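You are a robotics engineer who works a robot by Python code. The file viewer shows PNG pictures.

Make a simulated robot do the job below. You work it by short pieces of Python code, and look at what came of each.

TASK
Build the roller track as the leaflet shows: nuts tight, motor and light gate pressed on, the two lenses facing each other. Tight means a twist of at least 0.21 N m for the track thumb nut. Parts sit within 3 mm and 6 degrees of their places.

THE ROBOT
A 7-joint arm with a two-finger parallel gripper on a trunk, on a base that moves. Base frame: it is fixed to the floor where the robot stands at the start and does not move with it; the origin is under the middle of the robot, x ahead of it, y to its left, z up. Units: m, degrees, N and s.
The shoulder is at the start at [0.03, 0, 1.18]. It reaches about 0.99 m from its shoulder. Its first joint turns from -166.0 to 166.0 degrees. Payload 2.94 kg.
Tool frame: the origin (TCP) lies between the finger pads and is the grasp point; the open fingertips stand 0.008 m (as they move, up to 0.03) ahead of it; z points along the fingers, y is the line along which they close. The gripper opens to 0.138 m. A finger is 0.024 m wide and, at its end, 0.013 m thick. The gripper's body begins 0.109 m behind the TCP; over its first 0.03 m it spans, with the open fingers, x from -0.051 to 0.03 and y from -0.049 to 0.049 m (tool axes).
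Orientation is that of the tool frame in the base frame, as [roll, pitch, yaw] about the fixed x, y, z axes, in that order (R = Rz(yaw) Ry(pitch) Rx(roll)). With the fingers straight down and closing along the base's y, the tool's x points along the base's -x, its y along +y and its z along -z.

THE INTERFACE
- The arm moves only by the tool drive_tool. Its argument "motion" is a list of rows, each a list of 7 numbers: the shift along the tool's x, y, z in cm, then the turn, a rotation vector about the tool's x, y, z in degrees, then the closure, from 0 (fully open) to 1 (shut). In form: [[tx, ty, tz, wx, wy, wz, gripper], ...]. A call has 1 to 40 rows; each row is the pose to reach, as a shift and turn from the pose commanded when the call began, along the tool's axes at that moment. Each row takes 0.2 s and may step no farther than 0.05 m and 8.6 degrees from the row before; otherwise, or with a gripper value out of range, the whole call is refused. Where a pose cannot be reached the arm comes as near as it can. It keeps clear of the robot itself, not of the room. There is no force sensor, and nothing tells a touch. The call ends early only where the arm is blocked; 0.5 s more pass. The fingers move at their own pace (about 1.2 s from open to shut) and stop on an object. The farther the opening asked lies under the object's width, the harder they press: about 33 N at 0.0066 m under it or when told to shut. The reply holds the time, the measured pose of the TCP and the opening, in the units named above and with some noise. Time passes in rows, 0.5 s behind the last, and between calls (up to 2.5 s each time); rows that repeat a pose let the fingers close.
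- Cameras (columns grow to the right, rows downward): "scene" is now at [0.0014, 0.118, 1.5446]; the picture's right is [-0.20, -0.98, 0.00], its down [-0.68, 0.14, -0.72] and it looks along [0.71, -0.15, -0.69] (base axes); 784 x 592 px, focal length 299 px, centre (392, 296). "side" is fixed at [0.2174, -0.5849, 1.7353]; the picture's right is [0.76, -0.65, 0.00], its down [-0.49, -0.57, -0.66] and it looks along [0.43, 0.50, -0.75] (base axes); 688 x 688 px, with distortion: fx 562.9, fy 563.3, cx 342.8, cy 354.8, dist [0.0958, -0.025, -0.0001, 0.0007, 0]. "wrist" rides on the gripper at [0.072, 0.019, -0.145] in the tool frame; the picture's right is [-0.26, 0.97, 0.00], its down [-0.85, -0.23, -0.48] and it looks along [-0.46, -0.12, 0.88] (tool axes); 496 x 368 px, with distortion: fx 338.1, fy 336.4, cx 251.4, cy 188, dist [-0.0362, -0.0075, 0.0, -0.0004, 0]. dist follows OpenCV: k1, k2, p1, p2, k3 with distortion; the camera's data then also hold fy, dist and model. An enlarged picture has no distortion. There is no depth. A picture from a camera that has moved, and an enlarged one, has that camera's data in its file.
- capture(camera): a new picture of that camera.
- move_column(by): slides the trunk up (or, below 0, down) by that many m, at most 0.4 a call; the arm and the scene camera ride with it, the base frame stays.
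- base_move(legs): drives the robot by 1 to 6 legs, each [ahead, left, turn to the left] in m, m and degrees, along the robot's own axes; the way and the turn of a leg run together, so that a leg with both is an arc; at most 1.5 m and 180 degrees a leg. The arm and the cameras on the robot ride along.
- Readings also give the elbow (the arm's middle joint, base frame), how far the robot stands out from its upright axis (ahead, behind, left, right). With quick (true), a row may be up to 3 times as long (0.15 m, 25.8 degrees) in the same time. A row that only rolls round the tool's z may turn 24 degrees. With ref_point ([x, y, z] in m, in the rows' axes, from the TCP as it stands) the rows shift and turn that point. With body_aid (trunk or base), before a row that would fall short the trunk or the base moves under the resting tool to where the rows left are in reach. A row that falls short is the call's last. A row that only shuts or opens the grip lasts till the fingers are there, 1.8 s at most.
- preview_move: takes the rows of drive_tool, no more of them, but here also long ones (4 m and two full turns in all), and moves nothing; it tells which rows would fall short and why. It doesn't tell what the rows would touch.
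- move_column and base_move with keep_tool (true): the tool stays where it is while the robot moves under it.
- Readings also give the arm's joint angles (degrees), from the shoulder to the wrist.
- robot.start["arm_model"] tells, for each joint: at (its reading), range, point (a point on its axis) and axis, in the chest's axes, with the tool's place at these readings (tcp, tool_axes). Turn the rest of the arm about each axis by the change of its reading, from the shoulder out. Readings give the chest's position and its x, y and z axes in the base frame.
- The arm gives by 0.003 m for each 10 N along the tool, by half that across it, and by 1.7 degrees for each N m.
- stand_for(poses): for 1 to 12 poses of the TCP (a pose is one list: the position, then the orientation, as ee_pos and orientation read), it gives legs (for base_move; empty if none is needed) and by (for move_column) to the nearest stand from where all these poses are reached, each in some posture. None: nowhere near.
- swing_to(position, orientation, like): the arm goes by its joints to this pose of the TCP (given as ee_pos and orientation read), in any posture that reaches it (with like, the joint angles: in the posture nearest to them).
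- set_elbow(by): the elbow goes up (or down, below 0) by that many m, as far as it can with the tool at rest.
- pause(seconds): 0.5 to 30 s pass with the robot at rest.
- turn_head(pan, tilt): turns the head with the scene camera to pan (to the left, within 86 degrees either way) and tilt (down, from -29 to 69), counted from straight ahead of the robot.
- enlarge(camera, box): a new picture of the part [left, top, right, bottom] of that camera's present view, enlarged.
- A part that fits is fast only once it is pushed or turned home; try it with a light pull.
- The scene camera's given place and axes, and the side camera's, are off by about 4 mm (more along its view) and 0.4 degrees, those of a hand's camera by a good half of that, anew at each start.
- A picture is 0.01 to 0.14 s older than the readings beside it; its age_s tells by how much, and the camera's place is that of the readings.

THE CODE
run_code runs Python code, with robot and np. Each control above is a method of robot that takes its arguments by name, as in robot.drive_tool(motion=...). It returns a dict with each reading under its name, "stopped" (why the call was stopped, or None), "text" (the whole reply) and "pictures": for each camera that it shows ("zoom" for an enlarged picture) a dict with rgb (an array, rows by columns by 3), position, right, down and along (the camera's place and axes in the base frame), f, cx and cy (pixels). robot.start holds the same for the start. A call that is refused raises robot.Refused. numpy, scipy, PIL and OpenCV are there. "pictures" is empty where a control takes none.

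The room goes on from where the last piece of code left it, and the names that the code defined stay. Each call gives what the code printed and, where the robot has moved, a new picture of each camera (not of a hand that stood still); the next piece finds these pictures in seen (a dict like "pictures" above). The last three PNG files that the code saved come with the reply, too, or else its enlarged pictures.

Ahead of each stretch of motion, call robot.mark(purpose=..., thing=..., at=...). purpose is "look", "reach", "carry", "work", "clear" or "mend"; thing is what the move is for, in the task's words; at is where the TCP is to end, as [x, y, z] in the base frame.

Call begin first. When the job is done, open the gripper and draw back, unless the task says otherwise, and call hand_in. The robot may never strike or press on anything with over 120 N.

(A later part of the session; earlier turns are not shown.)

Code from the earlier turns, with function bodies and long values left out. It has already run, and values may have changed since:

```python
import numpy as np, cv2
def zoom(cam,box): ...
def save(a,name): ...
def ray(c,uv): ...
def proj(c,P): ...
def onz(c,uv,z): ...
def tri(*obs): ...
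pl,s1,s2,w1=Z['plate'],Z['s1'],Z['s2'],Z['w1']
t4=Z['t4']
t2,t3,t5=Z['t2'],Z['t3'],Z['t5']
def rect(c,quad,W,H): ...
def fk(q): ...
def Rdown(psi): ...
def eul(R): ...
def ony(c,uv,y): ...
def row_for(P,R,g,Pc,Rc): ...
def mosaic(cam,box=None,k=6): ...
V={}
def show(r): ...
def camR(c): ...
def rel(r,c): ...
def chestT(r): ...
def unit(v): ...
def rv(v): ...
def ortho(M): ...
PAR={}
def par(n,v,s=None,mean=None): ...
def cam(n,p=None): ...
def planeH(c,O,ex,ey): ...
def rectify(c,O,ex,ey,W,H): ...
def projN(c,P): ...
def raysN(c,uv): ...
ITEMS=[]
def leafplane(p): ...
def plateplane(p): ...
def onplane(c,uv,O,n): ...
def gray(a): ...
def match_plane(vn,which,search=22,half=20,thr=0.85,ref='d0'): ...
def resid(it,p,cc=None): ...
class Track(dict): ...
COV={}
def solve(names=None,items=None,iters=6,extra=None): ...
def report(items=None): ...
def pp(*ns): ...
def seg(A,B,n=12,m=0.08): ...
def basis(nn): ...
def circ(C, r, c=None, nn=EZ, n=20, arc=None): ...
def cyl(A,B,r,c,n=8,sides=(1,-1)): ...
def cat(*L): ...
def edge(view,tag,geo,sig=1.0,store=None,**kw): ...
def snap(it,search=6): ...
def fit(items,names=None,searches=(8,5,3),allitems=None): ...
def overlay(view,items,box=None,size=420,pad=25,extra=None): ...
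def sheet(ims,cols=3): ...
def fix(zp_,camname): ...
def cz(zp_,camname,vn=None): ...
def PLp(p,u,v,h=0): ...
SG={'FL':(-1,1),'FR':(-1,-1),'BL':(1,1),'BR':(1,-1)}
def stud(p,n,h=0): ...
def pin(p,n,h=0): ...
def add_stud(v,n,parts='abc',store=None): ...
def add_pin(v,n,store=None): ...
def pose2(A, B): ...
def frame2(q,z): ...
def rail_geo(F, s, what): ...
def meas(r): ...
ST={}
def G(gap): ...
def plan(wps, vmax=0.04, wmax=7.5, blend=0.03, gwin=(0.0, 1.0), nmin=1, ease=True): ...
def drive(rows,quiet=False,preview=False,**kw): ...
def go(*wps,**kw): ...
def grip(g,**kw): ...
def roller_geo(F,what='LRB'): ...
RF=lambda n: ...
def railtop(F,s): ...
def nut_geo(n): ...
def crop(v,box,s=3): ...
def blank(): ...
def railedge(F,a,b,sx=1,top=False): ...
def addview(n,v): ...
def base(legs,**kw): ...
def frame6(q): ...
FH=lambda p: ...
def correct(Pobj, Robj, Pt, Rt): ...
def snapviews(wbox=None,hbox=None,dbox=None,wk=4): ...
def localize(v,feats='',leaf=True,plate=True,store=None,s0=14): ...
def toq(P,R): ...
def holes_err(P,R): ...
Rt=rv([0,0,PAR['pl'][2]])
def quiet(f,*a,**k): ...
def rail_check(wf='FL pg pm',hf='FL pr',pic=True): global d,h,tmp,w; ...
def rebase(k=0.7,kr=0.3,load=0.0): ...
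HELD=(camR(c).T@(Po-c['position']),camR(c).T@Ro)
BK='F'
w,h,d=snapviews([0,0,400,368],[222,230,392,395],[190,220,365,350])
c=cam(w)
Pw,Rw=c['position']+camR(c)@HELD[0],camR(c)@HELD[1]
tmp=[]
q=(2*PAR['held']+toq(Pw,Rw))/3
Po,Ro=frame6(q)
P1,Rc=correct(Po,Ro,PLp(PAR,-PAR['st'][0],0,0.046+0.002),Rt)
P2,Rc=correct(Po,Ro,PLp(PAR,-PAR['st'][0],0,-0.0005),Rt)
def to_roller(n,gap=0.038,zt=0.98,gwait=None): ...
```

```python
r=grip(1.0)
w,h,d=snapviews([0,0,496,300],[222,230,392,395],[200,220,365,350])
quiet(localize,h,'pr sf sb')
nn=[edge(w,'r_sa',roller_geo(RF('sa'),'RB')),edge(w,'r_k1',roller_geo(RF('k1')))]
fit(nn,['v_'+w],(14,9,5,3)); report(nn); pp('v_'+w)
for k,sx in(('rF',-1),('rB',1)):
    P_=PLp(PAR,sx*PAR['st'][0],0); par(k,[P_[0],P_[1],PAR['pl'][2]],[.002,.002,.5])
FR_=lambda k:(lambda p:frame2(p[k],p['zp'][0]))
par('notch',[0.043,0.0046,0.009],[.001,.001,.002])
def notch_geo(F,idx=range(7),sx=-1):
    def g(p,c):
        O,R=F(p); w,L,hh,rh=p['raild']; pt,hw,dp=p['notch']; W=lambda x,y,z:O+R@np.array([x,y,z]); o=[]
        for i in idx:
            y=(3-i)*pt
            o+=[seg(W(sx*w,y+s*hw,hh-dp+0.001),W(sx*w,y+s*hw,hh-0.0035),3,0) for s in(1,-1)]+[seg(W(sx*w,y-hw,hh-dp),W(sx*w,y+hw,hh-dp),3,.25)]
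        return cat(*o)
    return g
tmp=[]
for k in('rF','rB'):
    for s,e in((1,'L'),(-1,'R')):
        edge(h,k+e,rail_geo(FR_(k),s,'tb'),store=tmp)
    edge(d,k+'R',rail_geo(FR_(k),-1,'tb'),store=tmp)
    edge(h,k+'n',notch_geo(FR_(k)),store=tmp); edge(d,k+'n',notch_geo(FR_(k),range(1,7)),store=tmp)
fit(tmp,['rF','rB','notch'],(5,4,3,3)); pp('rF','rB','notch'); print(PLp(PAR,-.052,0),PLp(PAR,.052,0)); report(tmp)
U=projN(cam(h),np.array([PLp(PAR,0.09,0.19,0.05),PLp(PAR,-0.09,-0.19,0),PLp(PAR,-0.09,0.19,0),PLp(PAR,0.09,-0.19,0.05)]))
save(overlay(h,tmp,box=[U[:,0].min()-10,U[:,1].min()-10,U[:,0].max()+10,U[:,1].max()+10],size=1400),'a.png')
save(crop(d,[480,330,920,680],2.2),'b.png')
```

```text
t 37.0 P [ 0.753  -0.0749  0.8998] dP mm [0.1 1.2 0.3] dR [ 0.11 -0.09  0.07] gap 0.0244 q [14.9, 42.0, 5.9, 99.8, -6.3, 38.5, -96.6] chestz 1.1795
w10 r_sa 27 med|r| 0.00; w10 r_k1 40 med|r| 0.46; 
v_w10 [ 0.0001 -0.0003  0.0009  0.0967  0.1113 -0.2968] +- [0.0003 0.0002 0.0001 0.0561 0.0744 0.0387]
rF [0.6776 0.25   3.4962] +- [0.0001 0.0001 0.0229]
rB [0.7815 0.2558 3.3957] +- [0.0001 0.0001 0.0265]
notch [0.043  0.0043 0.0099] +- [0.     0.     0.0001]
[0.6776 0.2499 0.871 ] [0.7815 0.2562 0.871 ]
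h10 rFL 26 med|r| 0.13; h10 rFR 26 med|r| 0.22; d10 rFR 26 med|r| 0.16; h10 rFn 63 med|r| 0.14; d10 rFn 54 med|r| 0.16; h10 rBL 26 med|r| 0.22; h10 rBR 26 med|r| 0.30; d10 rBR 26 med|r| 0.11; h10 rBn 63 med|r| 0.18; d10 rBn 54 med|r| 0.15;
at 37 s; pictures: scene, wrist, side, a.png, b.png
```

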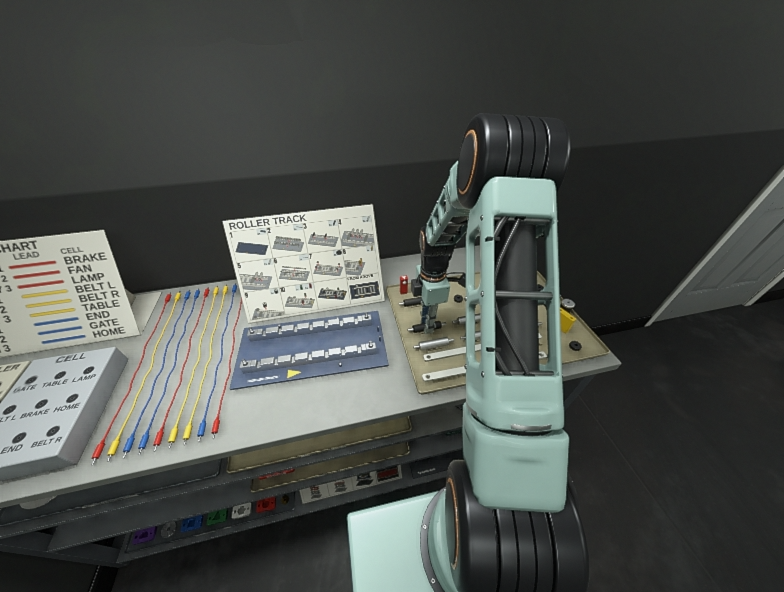

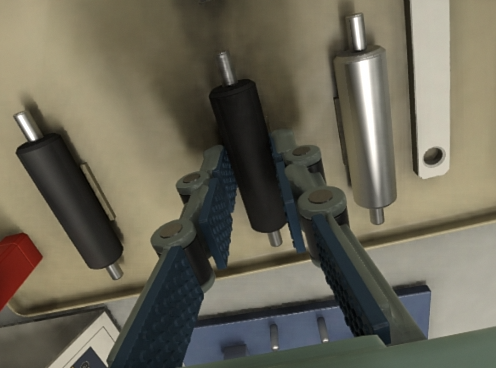

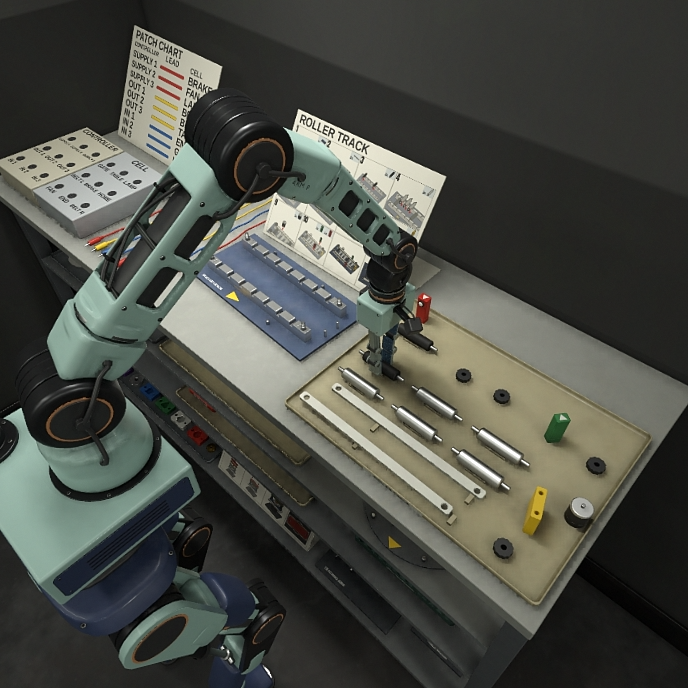

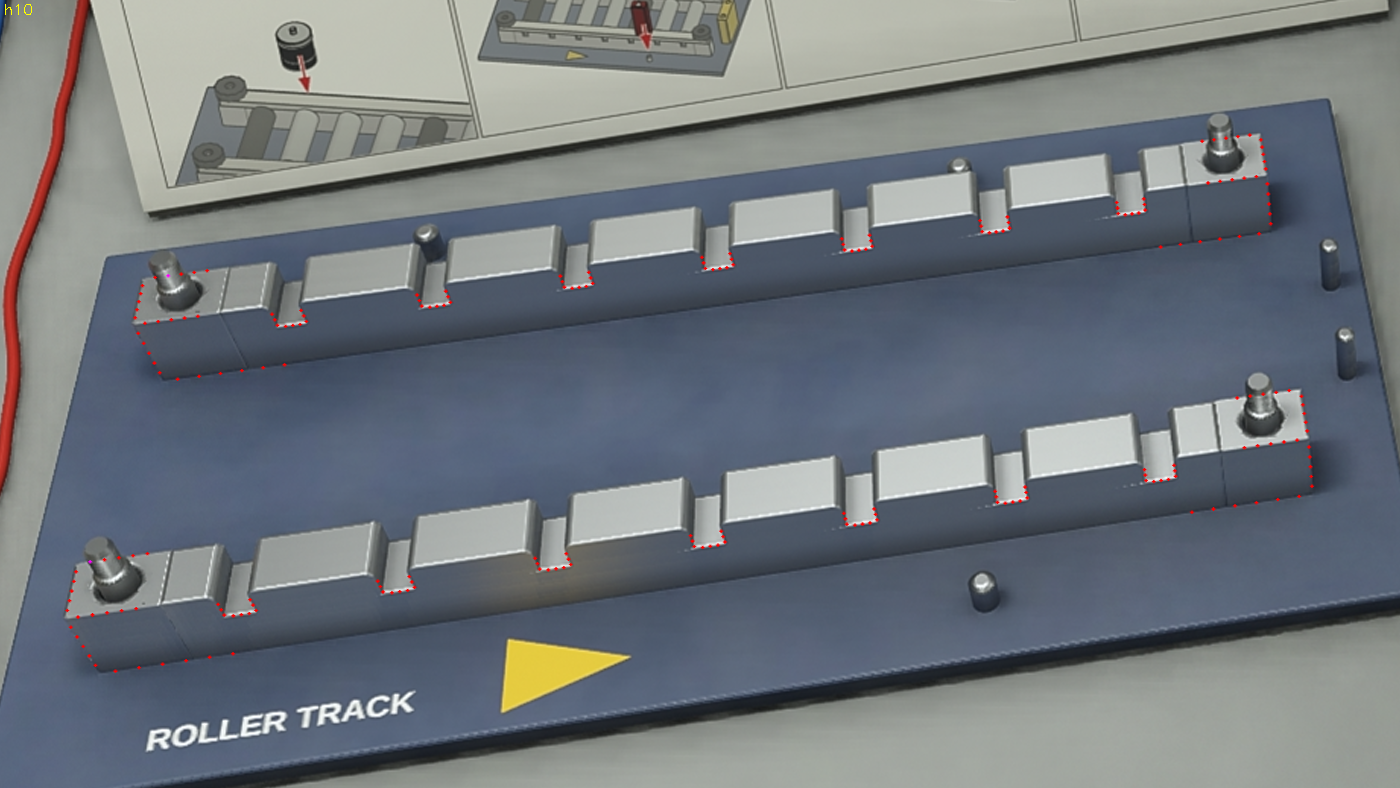

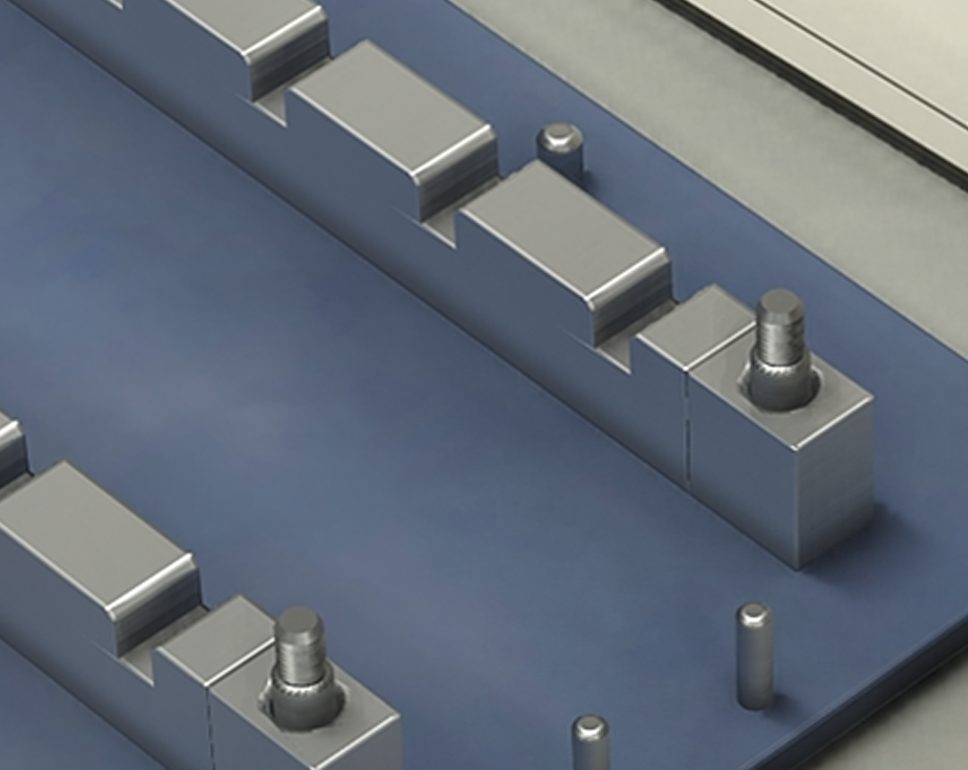

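```python
ITEMS.extend(tmp)
PAR['v_'+w][:]=0
nn=[edge(w,'r_sa',roller_geo(RF('sa'),'LRB')),edge(w,'r_k1',roller_geo(RF('k1')))]
fit(nn,['v_'+w],(24,16,10,5,3)); report(nn); pp('v_'+w)
q=PAR['r_k2']; par('held',[q[0],q[1],PAR['zt'][0]+PAR['rolz'][0],0,0,q[2]],[.003,.003,.0005,.3,.01,1]); tmp=[]
edge(w,'held',roller_geo(FH,'LR'),store=tmp)
fit(tmp,['held'],(16,10,5,3)); pp('held'); report(tmp)
save(overlay(w,nn+tmp,box=[0,0,1990,1200],size=1300),'a.png')
```

```text
w10 r_sa 40 med|r| 0.27; w10 r_k1 40 med|r| 0.15; 
v_w10 [ 0.0016  0.0001  0.0002  0.0513 -0.0148  0.0297] +- [0.0002 0.0002 0.0001 0.0442 0.0457 0.0226]
held [ 0.7534 -0.0761  0.8771  0.0628 -0.      6.2547] +- [0.     0.0001 0.0003 0.2511 0.01   0.052 ]
w10 held 26 med|r| 0.08;
at 37 s; pictures: a.png
```

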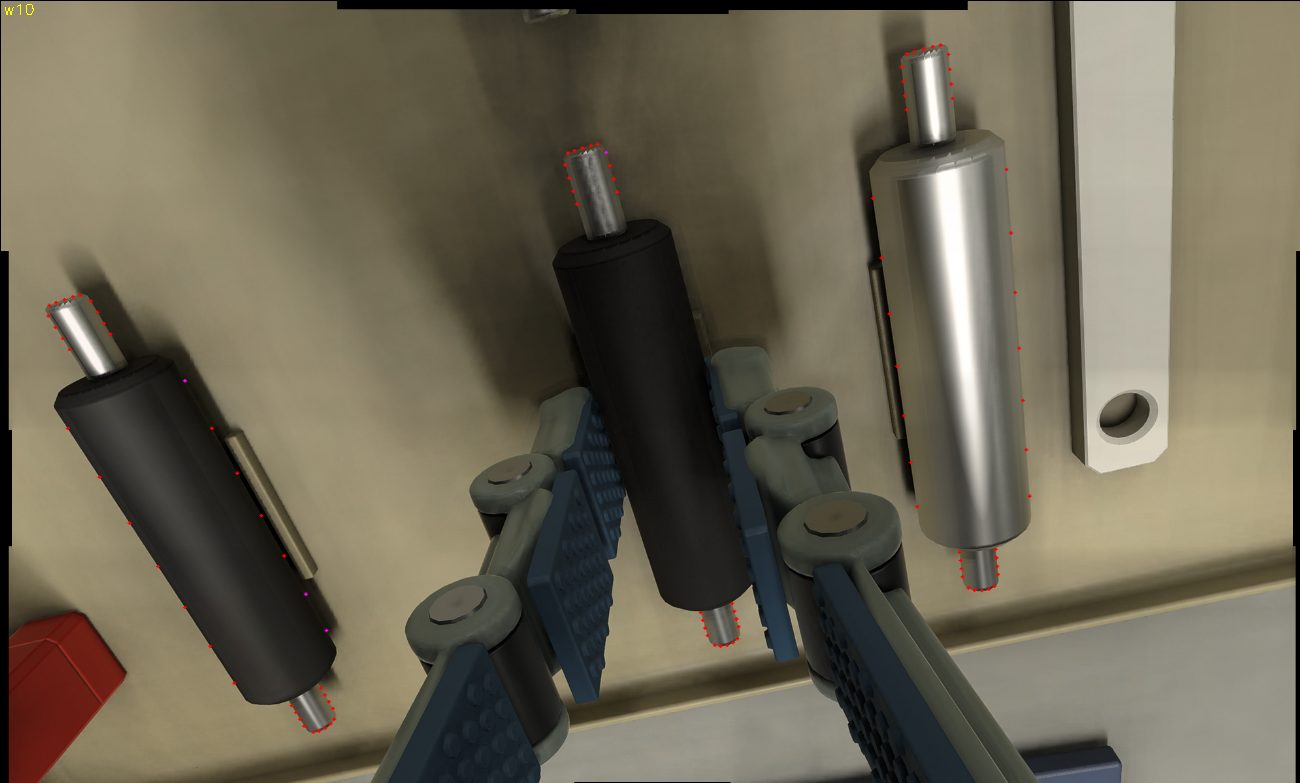

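```python
def set_held():
    global HELD
    Po,Ro=FH(PAR); c=cam(w); HELD=(camR(c).T@(Po-c['position']),camR(c).T@Ro); return Po,Ro
def slot(i,h): return PLp(PAR,0,(4-i)*0.043,h)
Rs=rv([0,0,PAR['pl'][2]-90])
def carry_roller(i,name,zt=0.975):
    Po,Ro=set_held()
    Pc,Rc=correct(Po,Ro,slot(i,0.045),Rs)
    robot.mark(purpose='carry',thing=name,at=[float(Pc[0]),float(Pc[1]),float(Pc[2]-0.023)])
    return go((np.r_[ST['P'][:2],zt],ST['R'],1),(np.r_[Pc[:2],zt],Rc,1),(Pc,Rc,1),blend=0.03)
r=carry_roller(1,'black roller')
```

```text
t 41.2 P [0.7234 0.3825 0.9375] dP mm [ 1.6  0.2 -0.9] dR [ 0.1   0.04 -0.31] gap 0.0244 q [-42.5, 55.3, -13.3, 66.0, 12.9, 60.0, 30.6] chestz 1.178
at 41 s; pictures: scene, wrist, side
```

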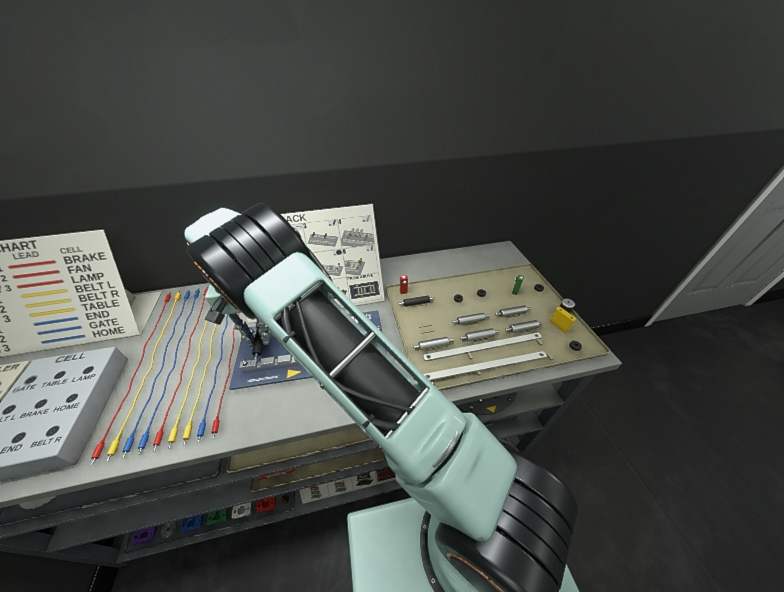

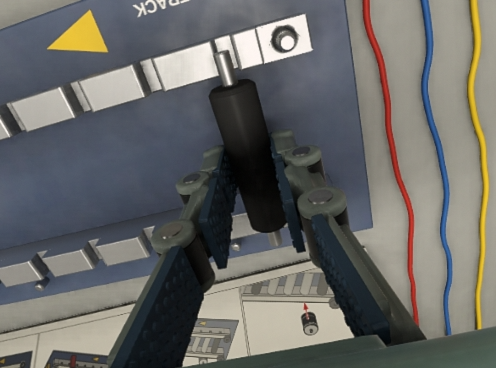

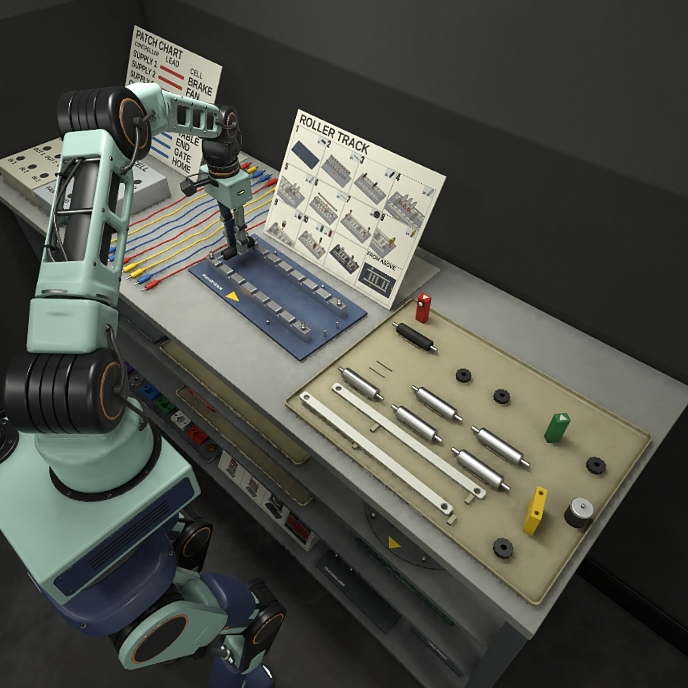

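```python
def stud_top(v,n): return edge(v,n+'t',lambda p,c:circ(stud(p,n,p['sh'][1]),p['sr'][2],c,n=10))
def roller_check(i,studs='',pic=True,plate=True):
    global w,h,d,tmp
    w,h,d=snapviews([0,0,496,368],None,None,wk=3)
    mine=lambda:[it for it in ITEMS if it['view']==w]
    a=match_plane(w,'leaf',search=14); b=match_plane(w,'plate',search=14,half=16) if plate else 0
    for it in mine(): it['c']=10
    solve(['v_'+w],mine())
    for it in mine(): it['c']=1.5
    its=[stud_top(w,n) for n in studs.split()]
    its.append(edge(w,'rBn',notch_geo(FR_('rB'),[k for k in range(7) if k+1 in(i+2,i+3,i-2,i-3)])))
    fit(its,['v_'+w],(4,3),mine()); print(a,b,PAR['v_'+w],COV['v_'+w]); report(mine())
    c=cam(w); Pw,Rw=c['position']+camR(c)@HELD[0],camR(c)@HELD[1]
    par('held',toq(Pw,Rw),[.002,.002,.0005,.5,.01,.5]); tmp=[]; edge(w,'held',roller_geo(FH,'LR'),store=tmp)
    fit(tmp,['held'],(6,4,3)); report(tmp); Po,Ro=FH(PAR)
    print('slip in hand mm',np.round((Po-Pw)*1000,1))
    Rp=rv([0,0,PAR['pl'][2]])
    for s in(-1,1): print('axle end - slot (depth, along, up) mm',np.round(Rp.T@(Po+s*0.052*Ro[:,1]-slot(i,0.022))*1000-[s*52,0,0],1))
    if pic: save(overlay(w,mine()+tmp,box=[0,0,1490,1110],size=900),'a.png')
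    else: blank()
    return Po,Ro
Po,Ro=roller_check(1,'FL')
```

```text
4 3 [ 0.0006  0.0009  0.0008 -0.1634  0.2145 -0.2664] [0.0002 0.0002 0.0001 0.0398 0.0454 0.0297]
w11 leaf 8 med|r| 0.91; w11 plate 6 med|r| 0.35; w11 FLt 10 med|r| 0.14; w11 rBn 18 med|r| 0.41; 
w11 held 26 med|r| 0.08; 
slip in hand mm [ 0.  -0.1 -0.1]
axle end - slot (depth, along, up) mm [ 1.8  0.1 22.3]
axle end - slot (depth, along, up) mm [ 1.8 -0.1 22.1]
at 41 s; pictures: a.png
```

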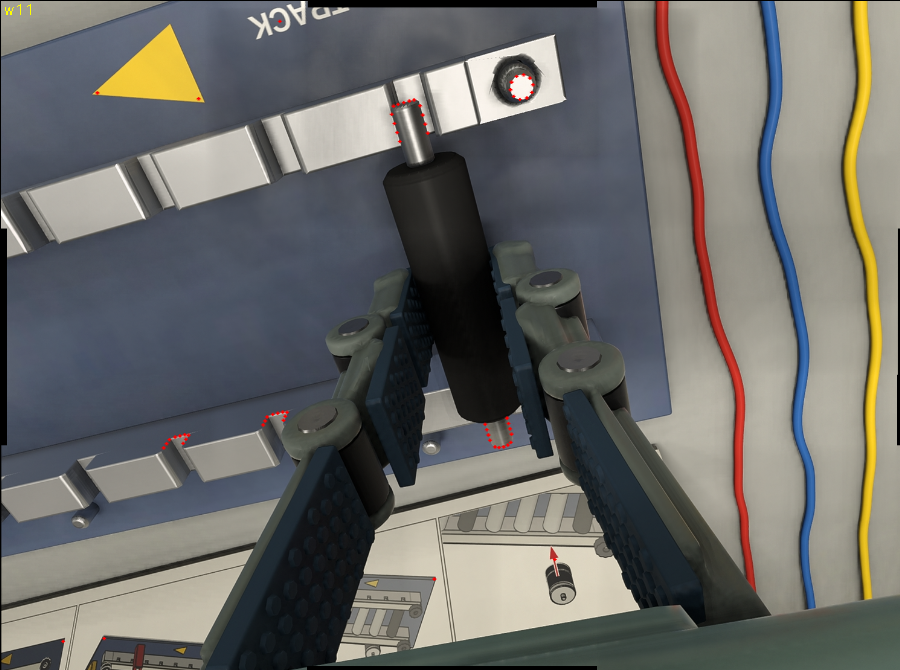

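```python
qw=PAR['held'].copy()
solve(iters=3); report([it for it in ITEMS if it['view']==w]); pp('m_wrist','m_side','zp','pl','st','v_'+w,'rF','rB','leaf')
fit(tmp,['held'],(4,3)); print('wrist',PAR['held'])
c=cam(w); Pw,Rw=c['position']+camR(c)@HELD[0],camR(c)@HELD[1]; print(toq(Pw,Rw), slot(1,0.045))
addview('d11',mosaic('side',[180,195,295,310],k=6))
t2_=[]; edge('d11','held',roller_geo(FH,'R'),store=t2_); edge('d11','n',notch_geo(FR_('rF'),range(0,4)),store=t2_)
save(overlay('d11',t2_,box=[130,200,480,550],size=900),'a.png')
```

```text
w11 leaf 8 med|r| 0.60; w11 plate 6 med|r| 0.16; w11 FLt 10 med|r| 0.08; w11 rBn 18 med|r| 0.35; 
m_wrist [-0.0013 -0.0003  0.0004 -0.0474  0.1013 -0.1872] +- [0.0003 0.0009 0.0015 0.0349 0.0384 0.0467]
m_side [-0.0026 -0.0015 -0.0023  0.1877 -0.1003 -0.0529] +- [0.0008 0.0012 0.0015 0.0197 0.0302 0.0312]
zp [0.8711] +- [0.0017]
pl [0.7293 0.2532 3.5256] +- [0.0003 0.0003 0.0405]
st [0.052  0.1599] +- [0.     0.0001]
v_w11 [ 0.0004  0.0003  0.0003 -0.1501  0.2212 -0.2631] +- [0.0004 0.0003 0.0003 0.0508 0.0541 0.042 ]
rF [0.6774 0.2502 3.5758] +- [0.0003 0.0003 0.0469]
rB [0.7814 0.2562 3.4619] +- [0.0003 0.0003 0.0482]
leaf [-0.0065 -0.103  -0.4735] +- [0.0009 0.0333 0.0394]
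wrist [  0.7232   0.382    0.9152  -0.0854   0.179  -86.5504]
[  0.7232   0.3821   0.9152  -0.047    0.1775 -86.4989] [0.7214 0.382  0.9161]
at 41 s; pictures: a.png
```

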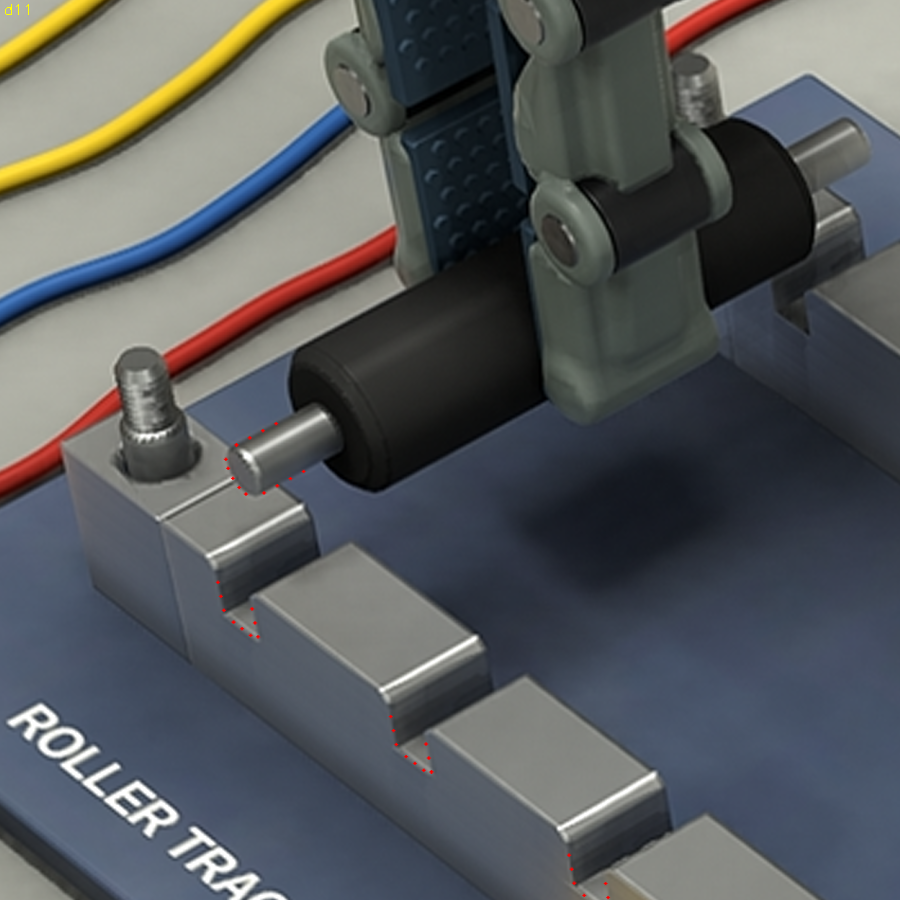

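```python
def lower_roller(i,Po,Ro):
    global Rs
    Rs=rv([0,0,(PAR['rF'][2]+PAR['rB'][2])/2-90])
    q=toq(Po,Ro); q[4]=0; Po,Ro=frame6(q)
    P1,Rc=correct(Po,Ro,slot(i,0.039),Rs); P2,Rc=correct(Po,Ro,slot(i,0.0218),Rs); print(np.round((P2-ST['P'])*1000,1))
    return go((P1,Rc,1),(P2,Rc,1),vmax=0.007,blend=0.002)
Po,Ro=FH(PAR)
r=lower_roller(1,Po,Ro)
save(zoom('side',[195,215,275,295]),'a.png')
```

```text
[ -1.9  -0.1 -22.3]
t 42.8 P [0.7207 0.3833 0.9161] dP mm [ 0.7  1.  -0. ] dR [ 0.1   0.03 -0.28] gap 0.0244 q [-42.6, 56.9, -12.9, 66.9, 13.0, 57.5, 30.6] chestz 1.178
at 43 s; pictures: scene, wrist, side, a.png
```

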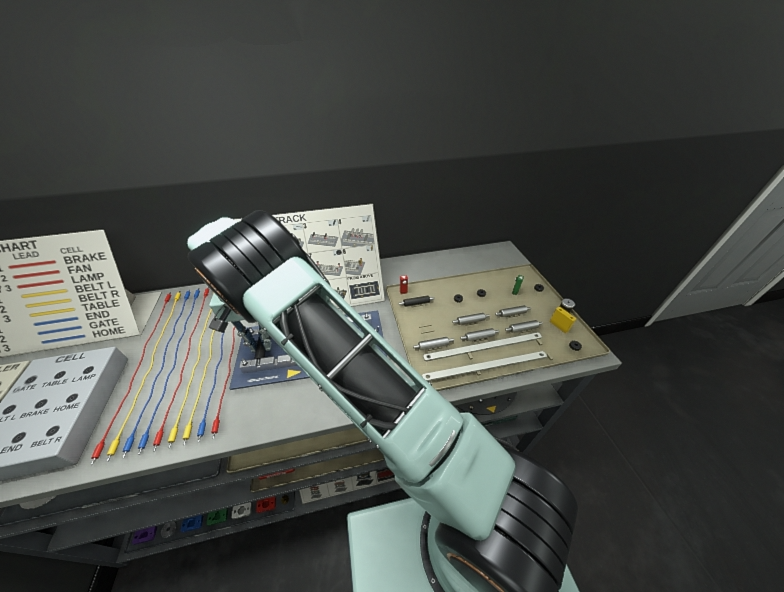

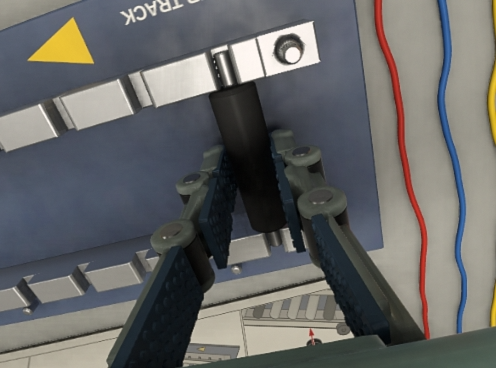

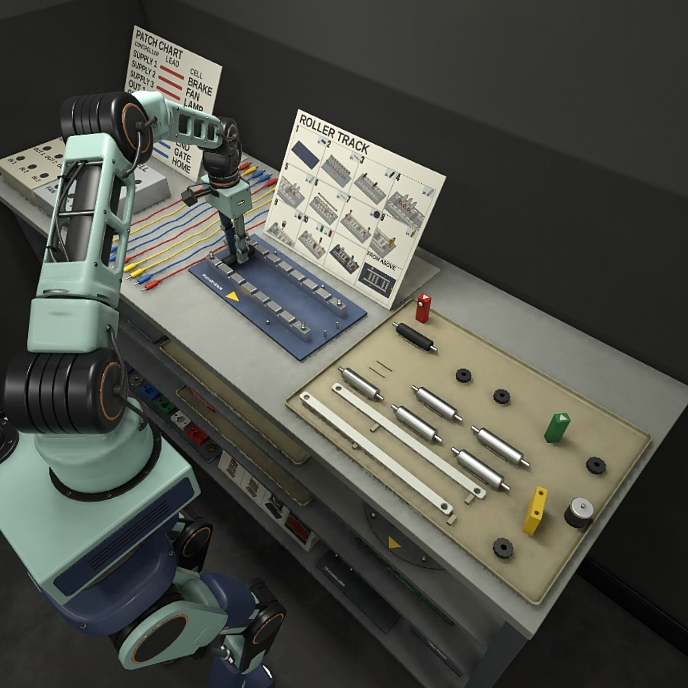

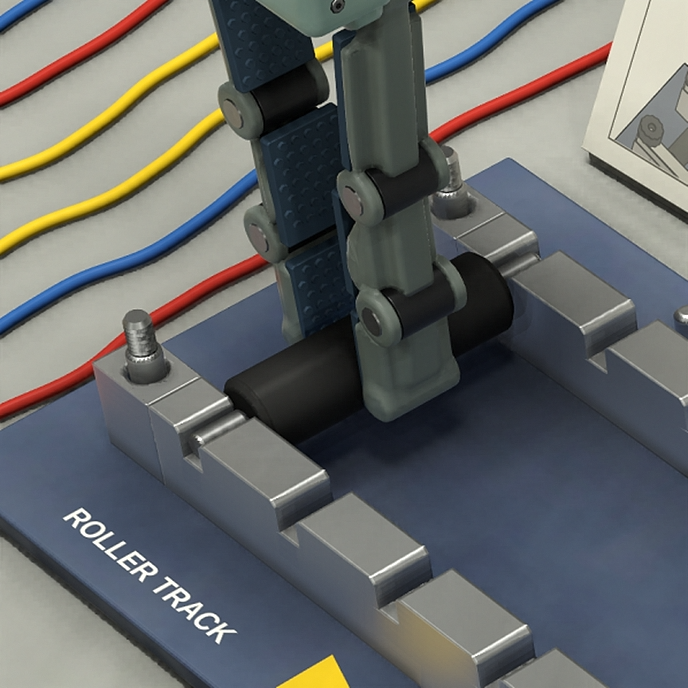

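```python
def release_roller(name):
    rebase(0.5)
    robot.mark(purpose='clear',thing=name,at=[float(ST['P'][0]),float(ST['P'][1]),0.975])
    return grip(G(0.0305),quiet=True)
def grab_roller(n):
    global w,tmp
    r=grip(1.0)
    assert 0.022<r['finger_gap']<0.026
    w,_,_=snapviews([170,20,340,270],None,None,wk=3)
    q=PAR['r_'+n]; par('held',[q[0],q[1],PAR['zt'][0]+PAR['rolz'][0],0,0,q[2]],[.003,.003,.001,.2,.01,1]); tmp=[]
    edge(w,'held',roller_geo(FH,'LR'),store=tmp)
    fit(tmp,['held'],(16,12,8,5,3)); print('held',PAR['held'],'tray',q,'edges',int((tmp[0]['w']>0.3).sum())); report(tmp)
    assert (tmp[0]['w']>0.3).sum()>=20
    return r
release_roller('black roller')
r=to_roller('k1',zt=0.975)
r=grab_roller('k1')
r=carry_roller(5,'black roller')
Po,Ro=roller_check(5,'')
```

```text
t 47.5 P [ 0.8605 -0.0623  0.8999] dP mm [-0.8  1.4  0.4] dR [-0.11  0.09 -0.05] gap 0.0379 q [11.1, 55.7, 5.1, 71.3, -5.5, 53.3, -96.0] chestz 1.1796
t 48.3 P [ 0.8605 -0.0624  0.8999] dP mm [-0.8  1.3  0.4] dR [-0.11  0.09 -0.05] gap 0.0239 q [11.1, 55.7, 5.1, 71.3, -5.5, 53.3, -96.0] chestz 1.1796
held [ 0.8608 -0.0631  0.8763 -0.0267  0.      6.412 ] tray [ 0.8613 -0.0637  6.3532] edges 23
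w12 held 26 med|r| 0.11; 
t 52.4 P [0.7312 0.2088 0.9392] dP mm [-0.1 -1.1 -0.1] dR [-0.29 -0.09  0.14] gap 0.0239 q [-29.9, 42.1, -12.4, 91.7, 10.8, 47.3, 15.0] chestz 1.1796
7 0 [ 0.0001 -0.0001 -0.0011 -0.0968  0.0871  0.1291] [0.0003 0.0003 0.0002 0.0612 0.0594 0.0353]
w13 leaf 14 med|r| 0.13; w13 rBn 27 med|r| 0.36; 
w13 held 26 med|r| 0.06; 
slip in hand mm [-0.5  0.   0.2]
axle end - slot (depth, along, up) mm [-1.8 -1.2 22.5]
axle end - slot (depth, along, up) mm [-1.8 -0.9 23.6]
at 52 s; pictures: scene, wrist, side, a.png
```

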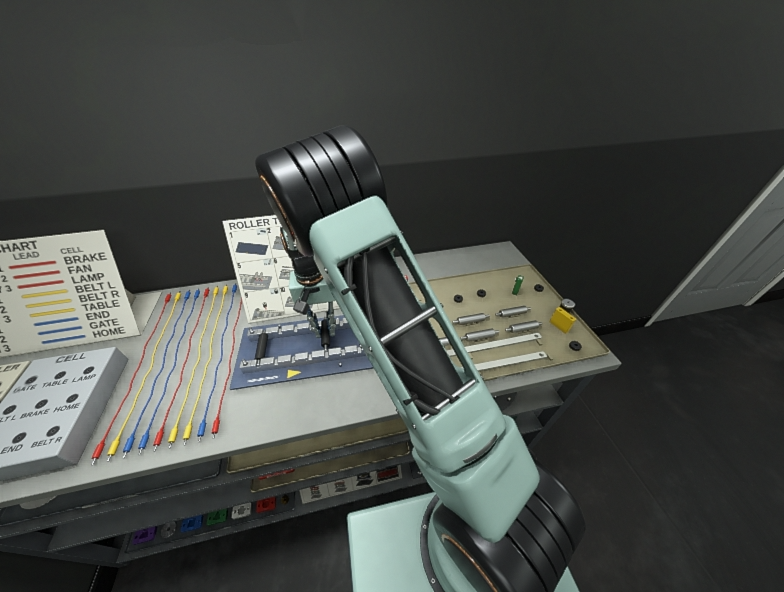

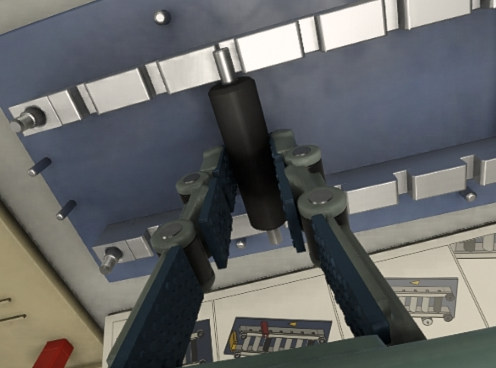

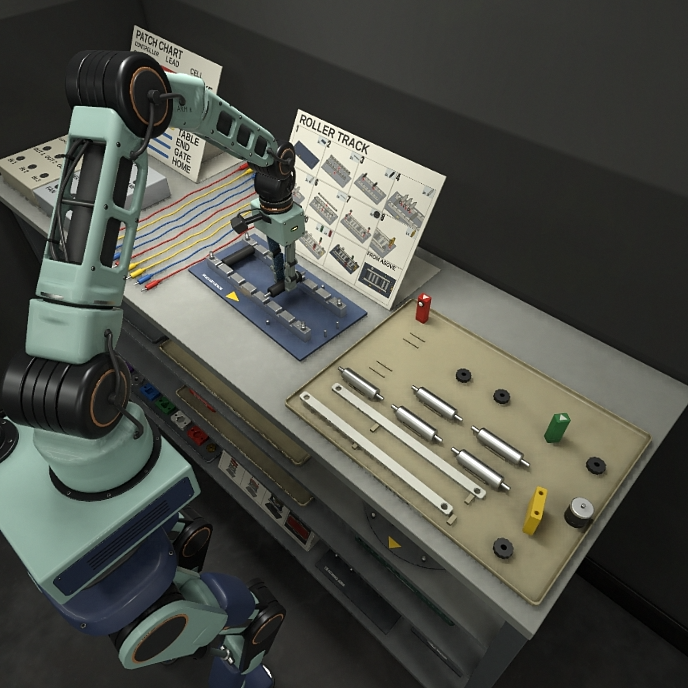

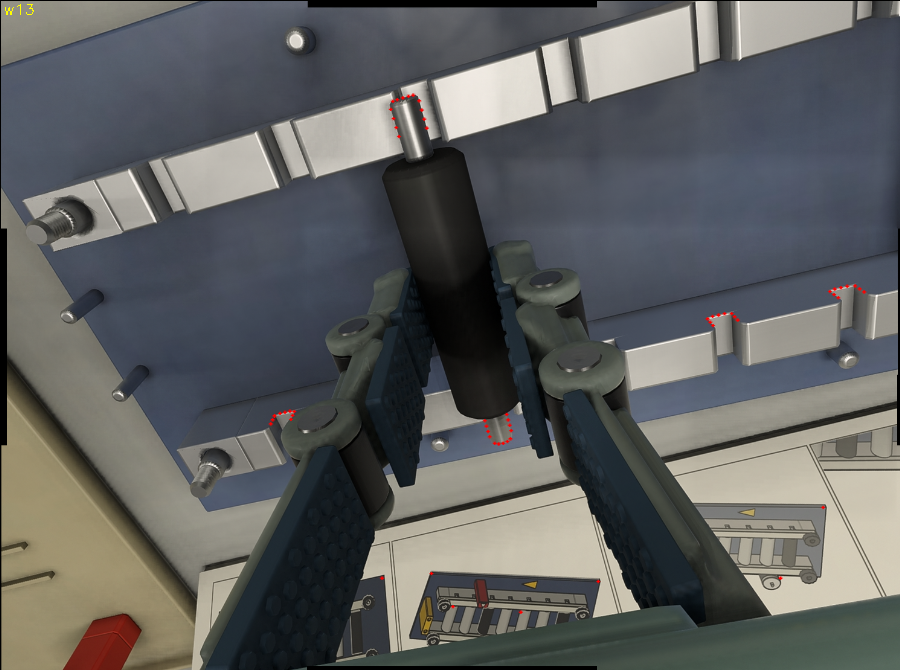

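```python
_s=1490/900; _v=V[w]
def _n(poly): return (np.array(poly,float)*_s-[_v['cx'],_v['cy']])/_v['f']
MASK=[_n([(410,262),(368,274),(318,330),(275,420),(190,700),(345,700),(402,515),(424,490),(438,380)]),
      _n([(486,238),(538,232),(590,286),(635,372),(790,630),(690,650),(555,470),(520,400)]),
      _n([(378,90),(470,90),(525,455),(455,455)]),_n([(300,665),(685,596),(950,578),(950,800),(300,800)])]
def seen_w(v,Ps,margin=10):
    c=cam(v); U=projN(c,np.atleast_2d(Ps)); H_,W_=c['rgb'].shape[:2]
    if (U<margin+10).any() or (U[:,0]>W_-margin-10).any() or (U[:,1]>H_-margin-10).any(): return False
    X=(U-[c['cx'],c['cy']])/c['f']
    return not any(cv2.pointPolygonTest(np.float32(m*1000),(float(x*1000),float(y*1000)),True)>-margin for m in MASK for x,y in X)
FILLED={1}; DONE=set()
def loc_wrist(v,s0=14,notches=True):
    mine=lambda:[it for it in ITEMS if it['view']==v]
    a=match_plane(v,'leaf',search=s0); b=match_plane(v,'plate',search=s0,half=16)
    for it in mine(): it['c']=10
    if mine(): solve(['v_'+v],mine())
    for it in mine(): it['c']=1.5
    its=[]
    for n in SG:
        if n not in DONE and seen_w(v,[stud(PAR,n,0.046)]): its.append(stud_top(v,n))
    for n in('pr','sf','sb'):
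        if n not in DONE and seen_w(v,[pin(PAR,n,0),pin(PAR,n,0.015)]): its+=add_pin(v,n)
    if notches:
        ks=[k for k in range(7) if k+1 not in FILLED and seen_w(v,[PLp(PAR,0.043,(3-k)*0.043,0.02)],20)]
        if ks: its.append(edge(v,'rBn',notch_geo(FR_('rB'),ks)))
    fit(its,['v_'+v],(4,3) if a+b>=4 else (10,7,4,3),mine()); print(v,a,b,PAR['v_'+v],COV['v_'+v]); report(mine())
    return mine()
def roller_check(i,pic=True,new=True):
    global w,tmp
    if new: w,_,_=snapviews([0,0,496,368],None,None,wk=3)
    its=loc_wrist(w)
    c=cam(w); Pw,Rw=c['position']+camR(c)@HELD[0],camR(c)@HELD[1]
    par('held',toq(Pw,Rw),[.002,.002,.001,.3,.01,.5]); tmp=[]; edge(w,'held',roller_geo(FH,'LR'),store=tmp)
    fit(tmp,['held'],(6,4,3)); report(tmp); Po,Ro=FH(PAR)
    print('slip in hand mm',np.round((Po-Pw)*1000,1))
    Rp=rv([0,0,PAR['pl'][2]])
    for s in(-1,1): print('axle end - slot (depth, along, up) mm',np.round(Rp.T@(Po+s*0.052*Ro[:,1]-slot(i,0.022))*1000-[s*52,0,0],1))
    if pic: save(overlay(w,its+tmp,box=[0,0,1490,1110],size=800),'a.png')
    else: blank()
    return Po,Ro
Po,Ro=roller_check(5,new=False)
assert np.linalg.norm(Po-slot(5,0.045))<0.004
r=lower_roller(5,Po,Ro)
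save(zoom('side',[245,250,325,330]),'a.png')
```

```text
w13 7 0 [ 0.0002 -0.0001 -0.0012 -0.0797  0.0788  0.1346] [0.0002 0.0002 0.0001 0.0419 0.0425 0.0168]
w13 leaf 14 med|r| 0.13; w13 FRt 10 med|r| 0.10; w13 BRt 10 med|r| 0.18; w13 pra 11 med|r| 0.14; w13 sfa 15 med|r| 0.08; w13 sba 15 med|r| 0.08; w13 rBn 18 med|r| 0.30; 
w13 held 26 med|r| 0.10; 
slip in hand mm [-0.5  0.   0.4]
axle end - slot (depth, along, up) mm [-1.8 -1.1 22.9]
axle end - slot (depth, along, up) mm [-1.8 -0.9 23.7]
[  1.9   1.1 -23.5]
t 53.8 P [0.7333 0.2109 0.9161] dP mm [ 0.1 -0.1  0.3] dR [-0.2  -0.01 -0.15] gap 0.0239 q [-30.1, 45.0, -12.9, 91.0, 12.6, 45.8, 14.1] chestz 1.1788
at 54 s; pictures: scene, wrist, side, a.png
```

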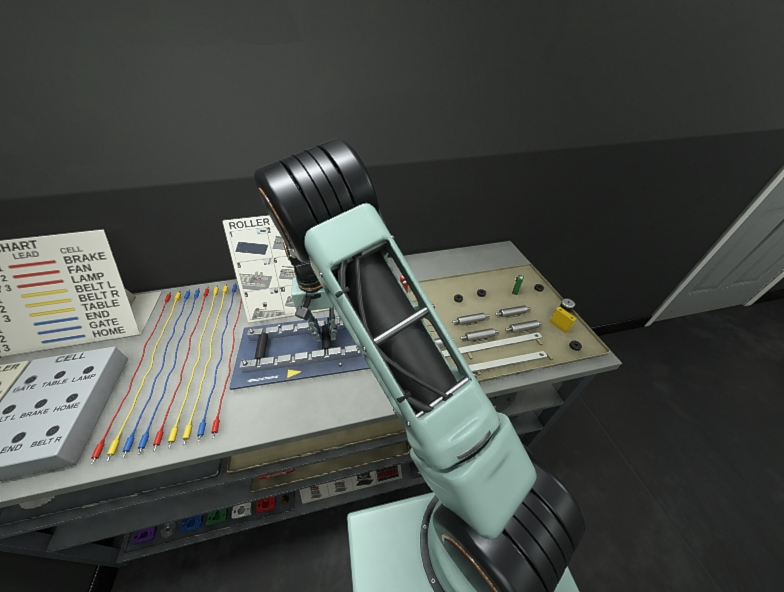

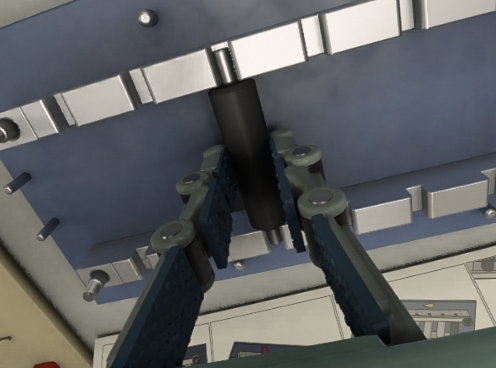

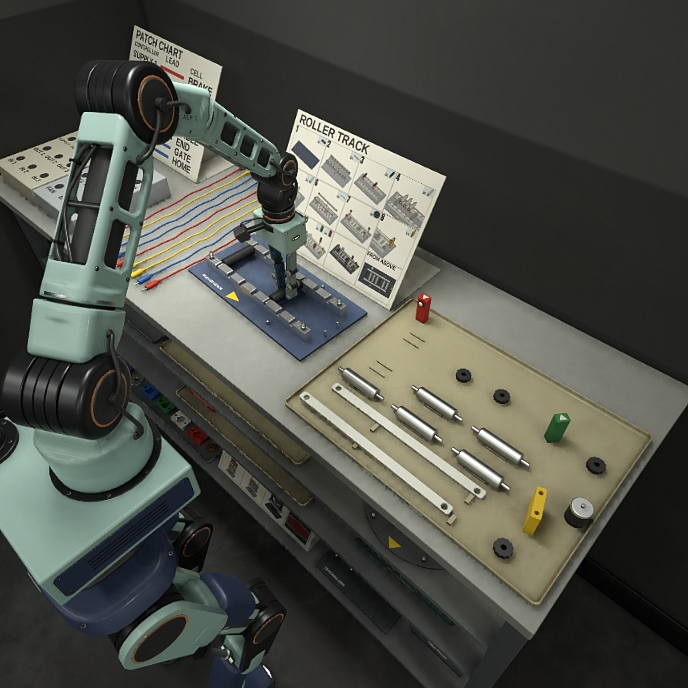

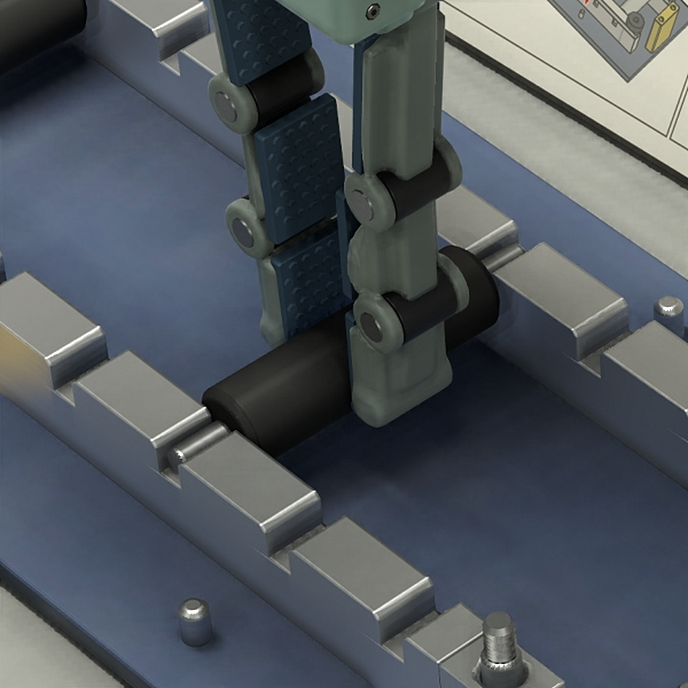

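```python
FILLED={1,5}
t4c,t5c,s2c=cz(t4,'side'),cz(t5,'side'),cz(s2,'scene','h0')
a_,e=tri((t4c,(306,276)),(s2c,(307,368)));b_,e=tri((t4c,(124,326)),(s2c,(308,427)));print(a_,b_)
zt=PAR['zt'][0]
A2=onz(t5c,(443,405),zt+0.006);B2=onz(t5c,(255,494),zt+0.006);print(A2,B2,np.linalg.norm(a_-A2),np.linalg.norm(b_-B2))
def q6(A,B,th):
    m=(A+B)/2;d=A-B; return [m[0],m[1],m[2]-th,np.degrees(np.arcsin(d[2]/np.linalg.norm(d))),0,np.degrees(np.arctan2(-d[0],d[1]))]
par('strA',q6(a_,A2,0.006),[.005,.005,.003,1,.3,1]); par('strB',q6(b_,B2,0.006),[.005,.005,.003,2,.3,1])
par('strd',[0.009,0.172,0.006,0.0068,0.0055,0.0013],[.002,.002,.001,.001,.001,.0005])
def strip_geo(F,s,what='hte',ln=0.1):
    def g(p,c):
        O,R=F(p); w_,L,hh,ro,ri,ch=p['strd']; W=lambda x,y,z:O+R@np.array([x,y,z]); o=[]
        if 'h' in what: o.append(circ(W(0,s*p['st'][1],hh),ro,c,nn=R[:,2],n=14))
        if 't' in what: o+=[seg(W(k*w_,s*(L-0.005),hh),W(k*w_,s*(L-ln),hh),8,0) for k in(1,-1)]
        if 'e' in what: o.append(seg(W(-0.005,s*L,hh),W(0.005,s*L,hh),4,0))
        return cat(*o)
    return g
ns=[]
for k in('strA','strB'):
    F=lambda p,k=k:frame6(p[k])
    for v in('d0','h1','w1'): edge(v,k+'L',strip_geo(F,1),store=ns)
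    for v in('d0','h10'):
        if v=='d0': edge(v,k+'R',strip_geo(F,-1),store=ns)
edge('w4','strAL',strip_geo(lambda p:frame6(p['strA']),1),store=ns); edge('w10','strAL',strip_geo(lambda p:frame6(p['strA']),1),store=ns)
fit(ns,['strA','strB','strd'],(7,5,4,3,3)); pp('strA','strB','strd','zt'); report(ns)
save(sheet([overlay(it['view'],[it],size=260,pad=10) for it in ns],5),'a.png')
O,R=frame6(PAR['strA'])
for n in('sa','sc','se'): print(n,R.T@(np.r_[PAR['r_'+n][:2],zt]-O))
save(crop('d0',[650,1650,1900,2700],1.0),'b.png')
```

```text
[ 0.6535 -0.0609  0.8723] [ 0.5877 -0.0452  0.8847]
[ 0.689  -0.379   0.8714] [ 0.6263 -0.3622  0.8714] 0.32006402832134995 0.31963256130189044
strA [ 0.6709 -0.2194  0.8664  0.0628  0.1441  6.3555] +- [0.0001 0.     0.0009 0.0468 0.2209 0.0282]
strB [ 0.6075 -0.2027  0.8704  2.9828  0.0397  7.2498] +- [0.0002 0.0001 0.001  0.1548 0.2731 0.0801]
strd [0.009  0.1723 0.0059 0.0062 0.0055 0.0013] +- [0.     0.0001 0.0009 0.     0.001  0.0005]
zt [0.8654] +- [0.0017]
d0 strAL 34 med|r| 0.17; h1 strAL 34 med|r| 0.29; w1 strAL 34 med|r| 0.41; d0 strAR 34 med|r| 0.10; d0 strBL 34 med|r| 0.18; h1 strBL 34 med|r| 0.15; w1 strBL 34 med|r| 0.77; d0 strBR 34 med|r| 0.33; w4 strAL 34 med|r| 0.42; w10 strAL 34 med|r| 0.23; 
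sa [ 0.0357  0.1338 -0.001 ]
sc [ 0.0357 -0.0037 -0.0009]
se [ 0.0356 -0.1413 -0.0007]
at 54 s; pictures: a.png, b.png
```

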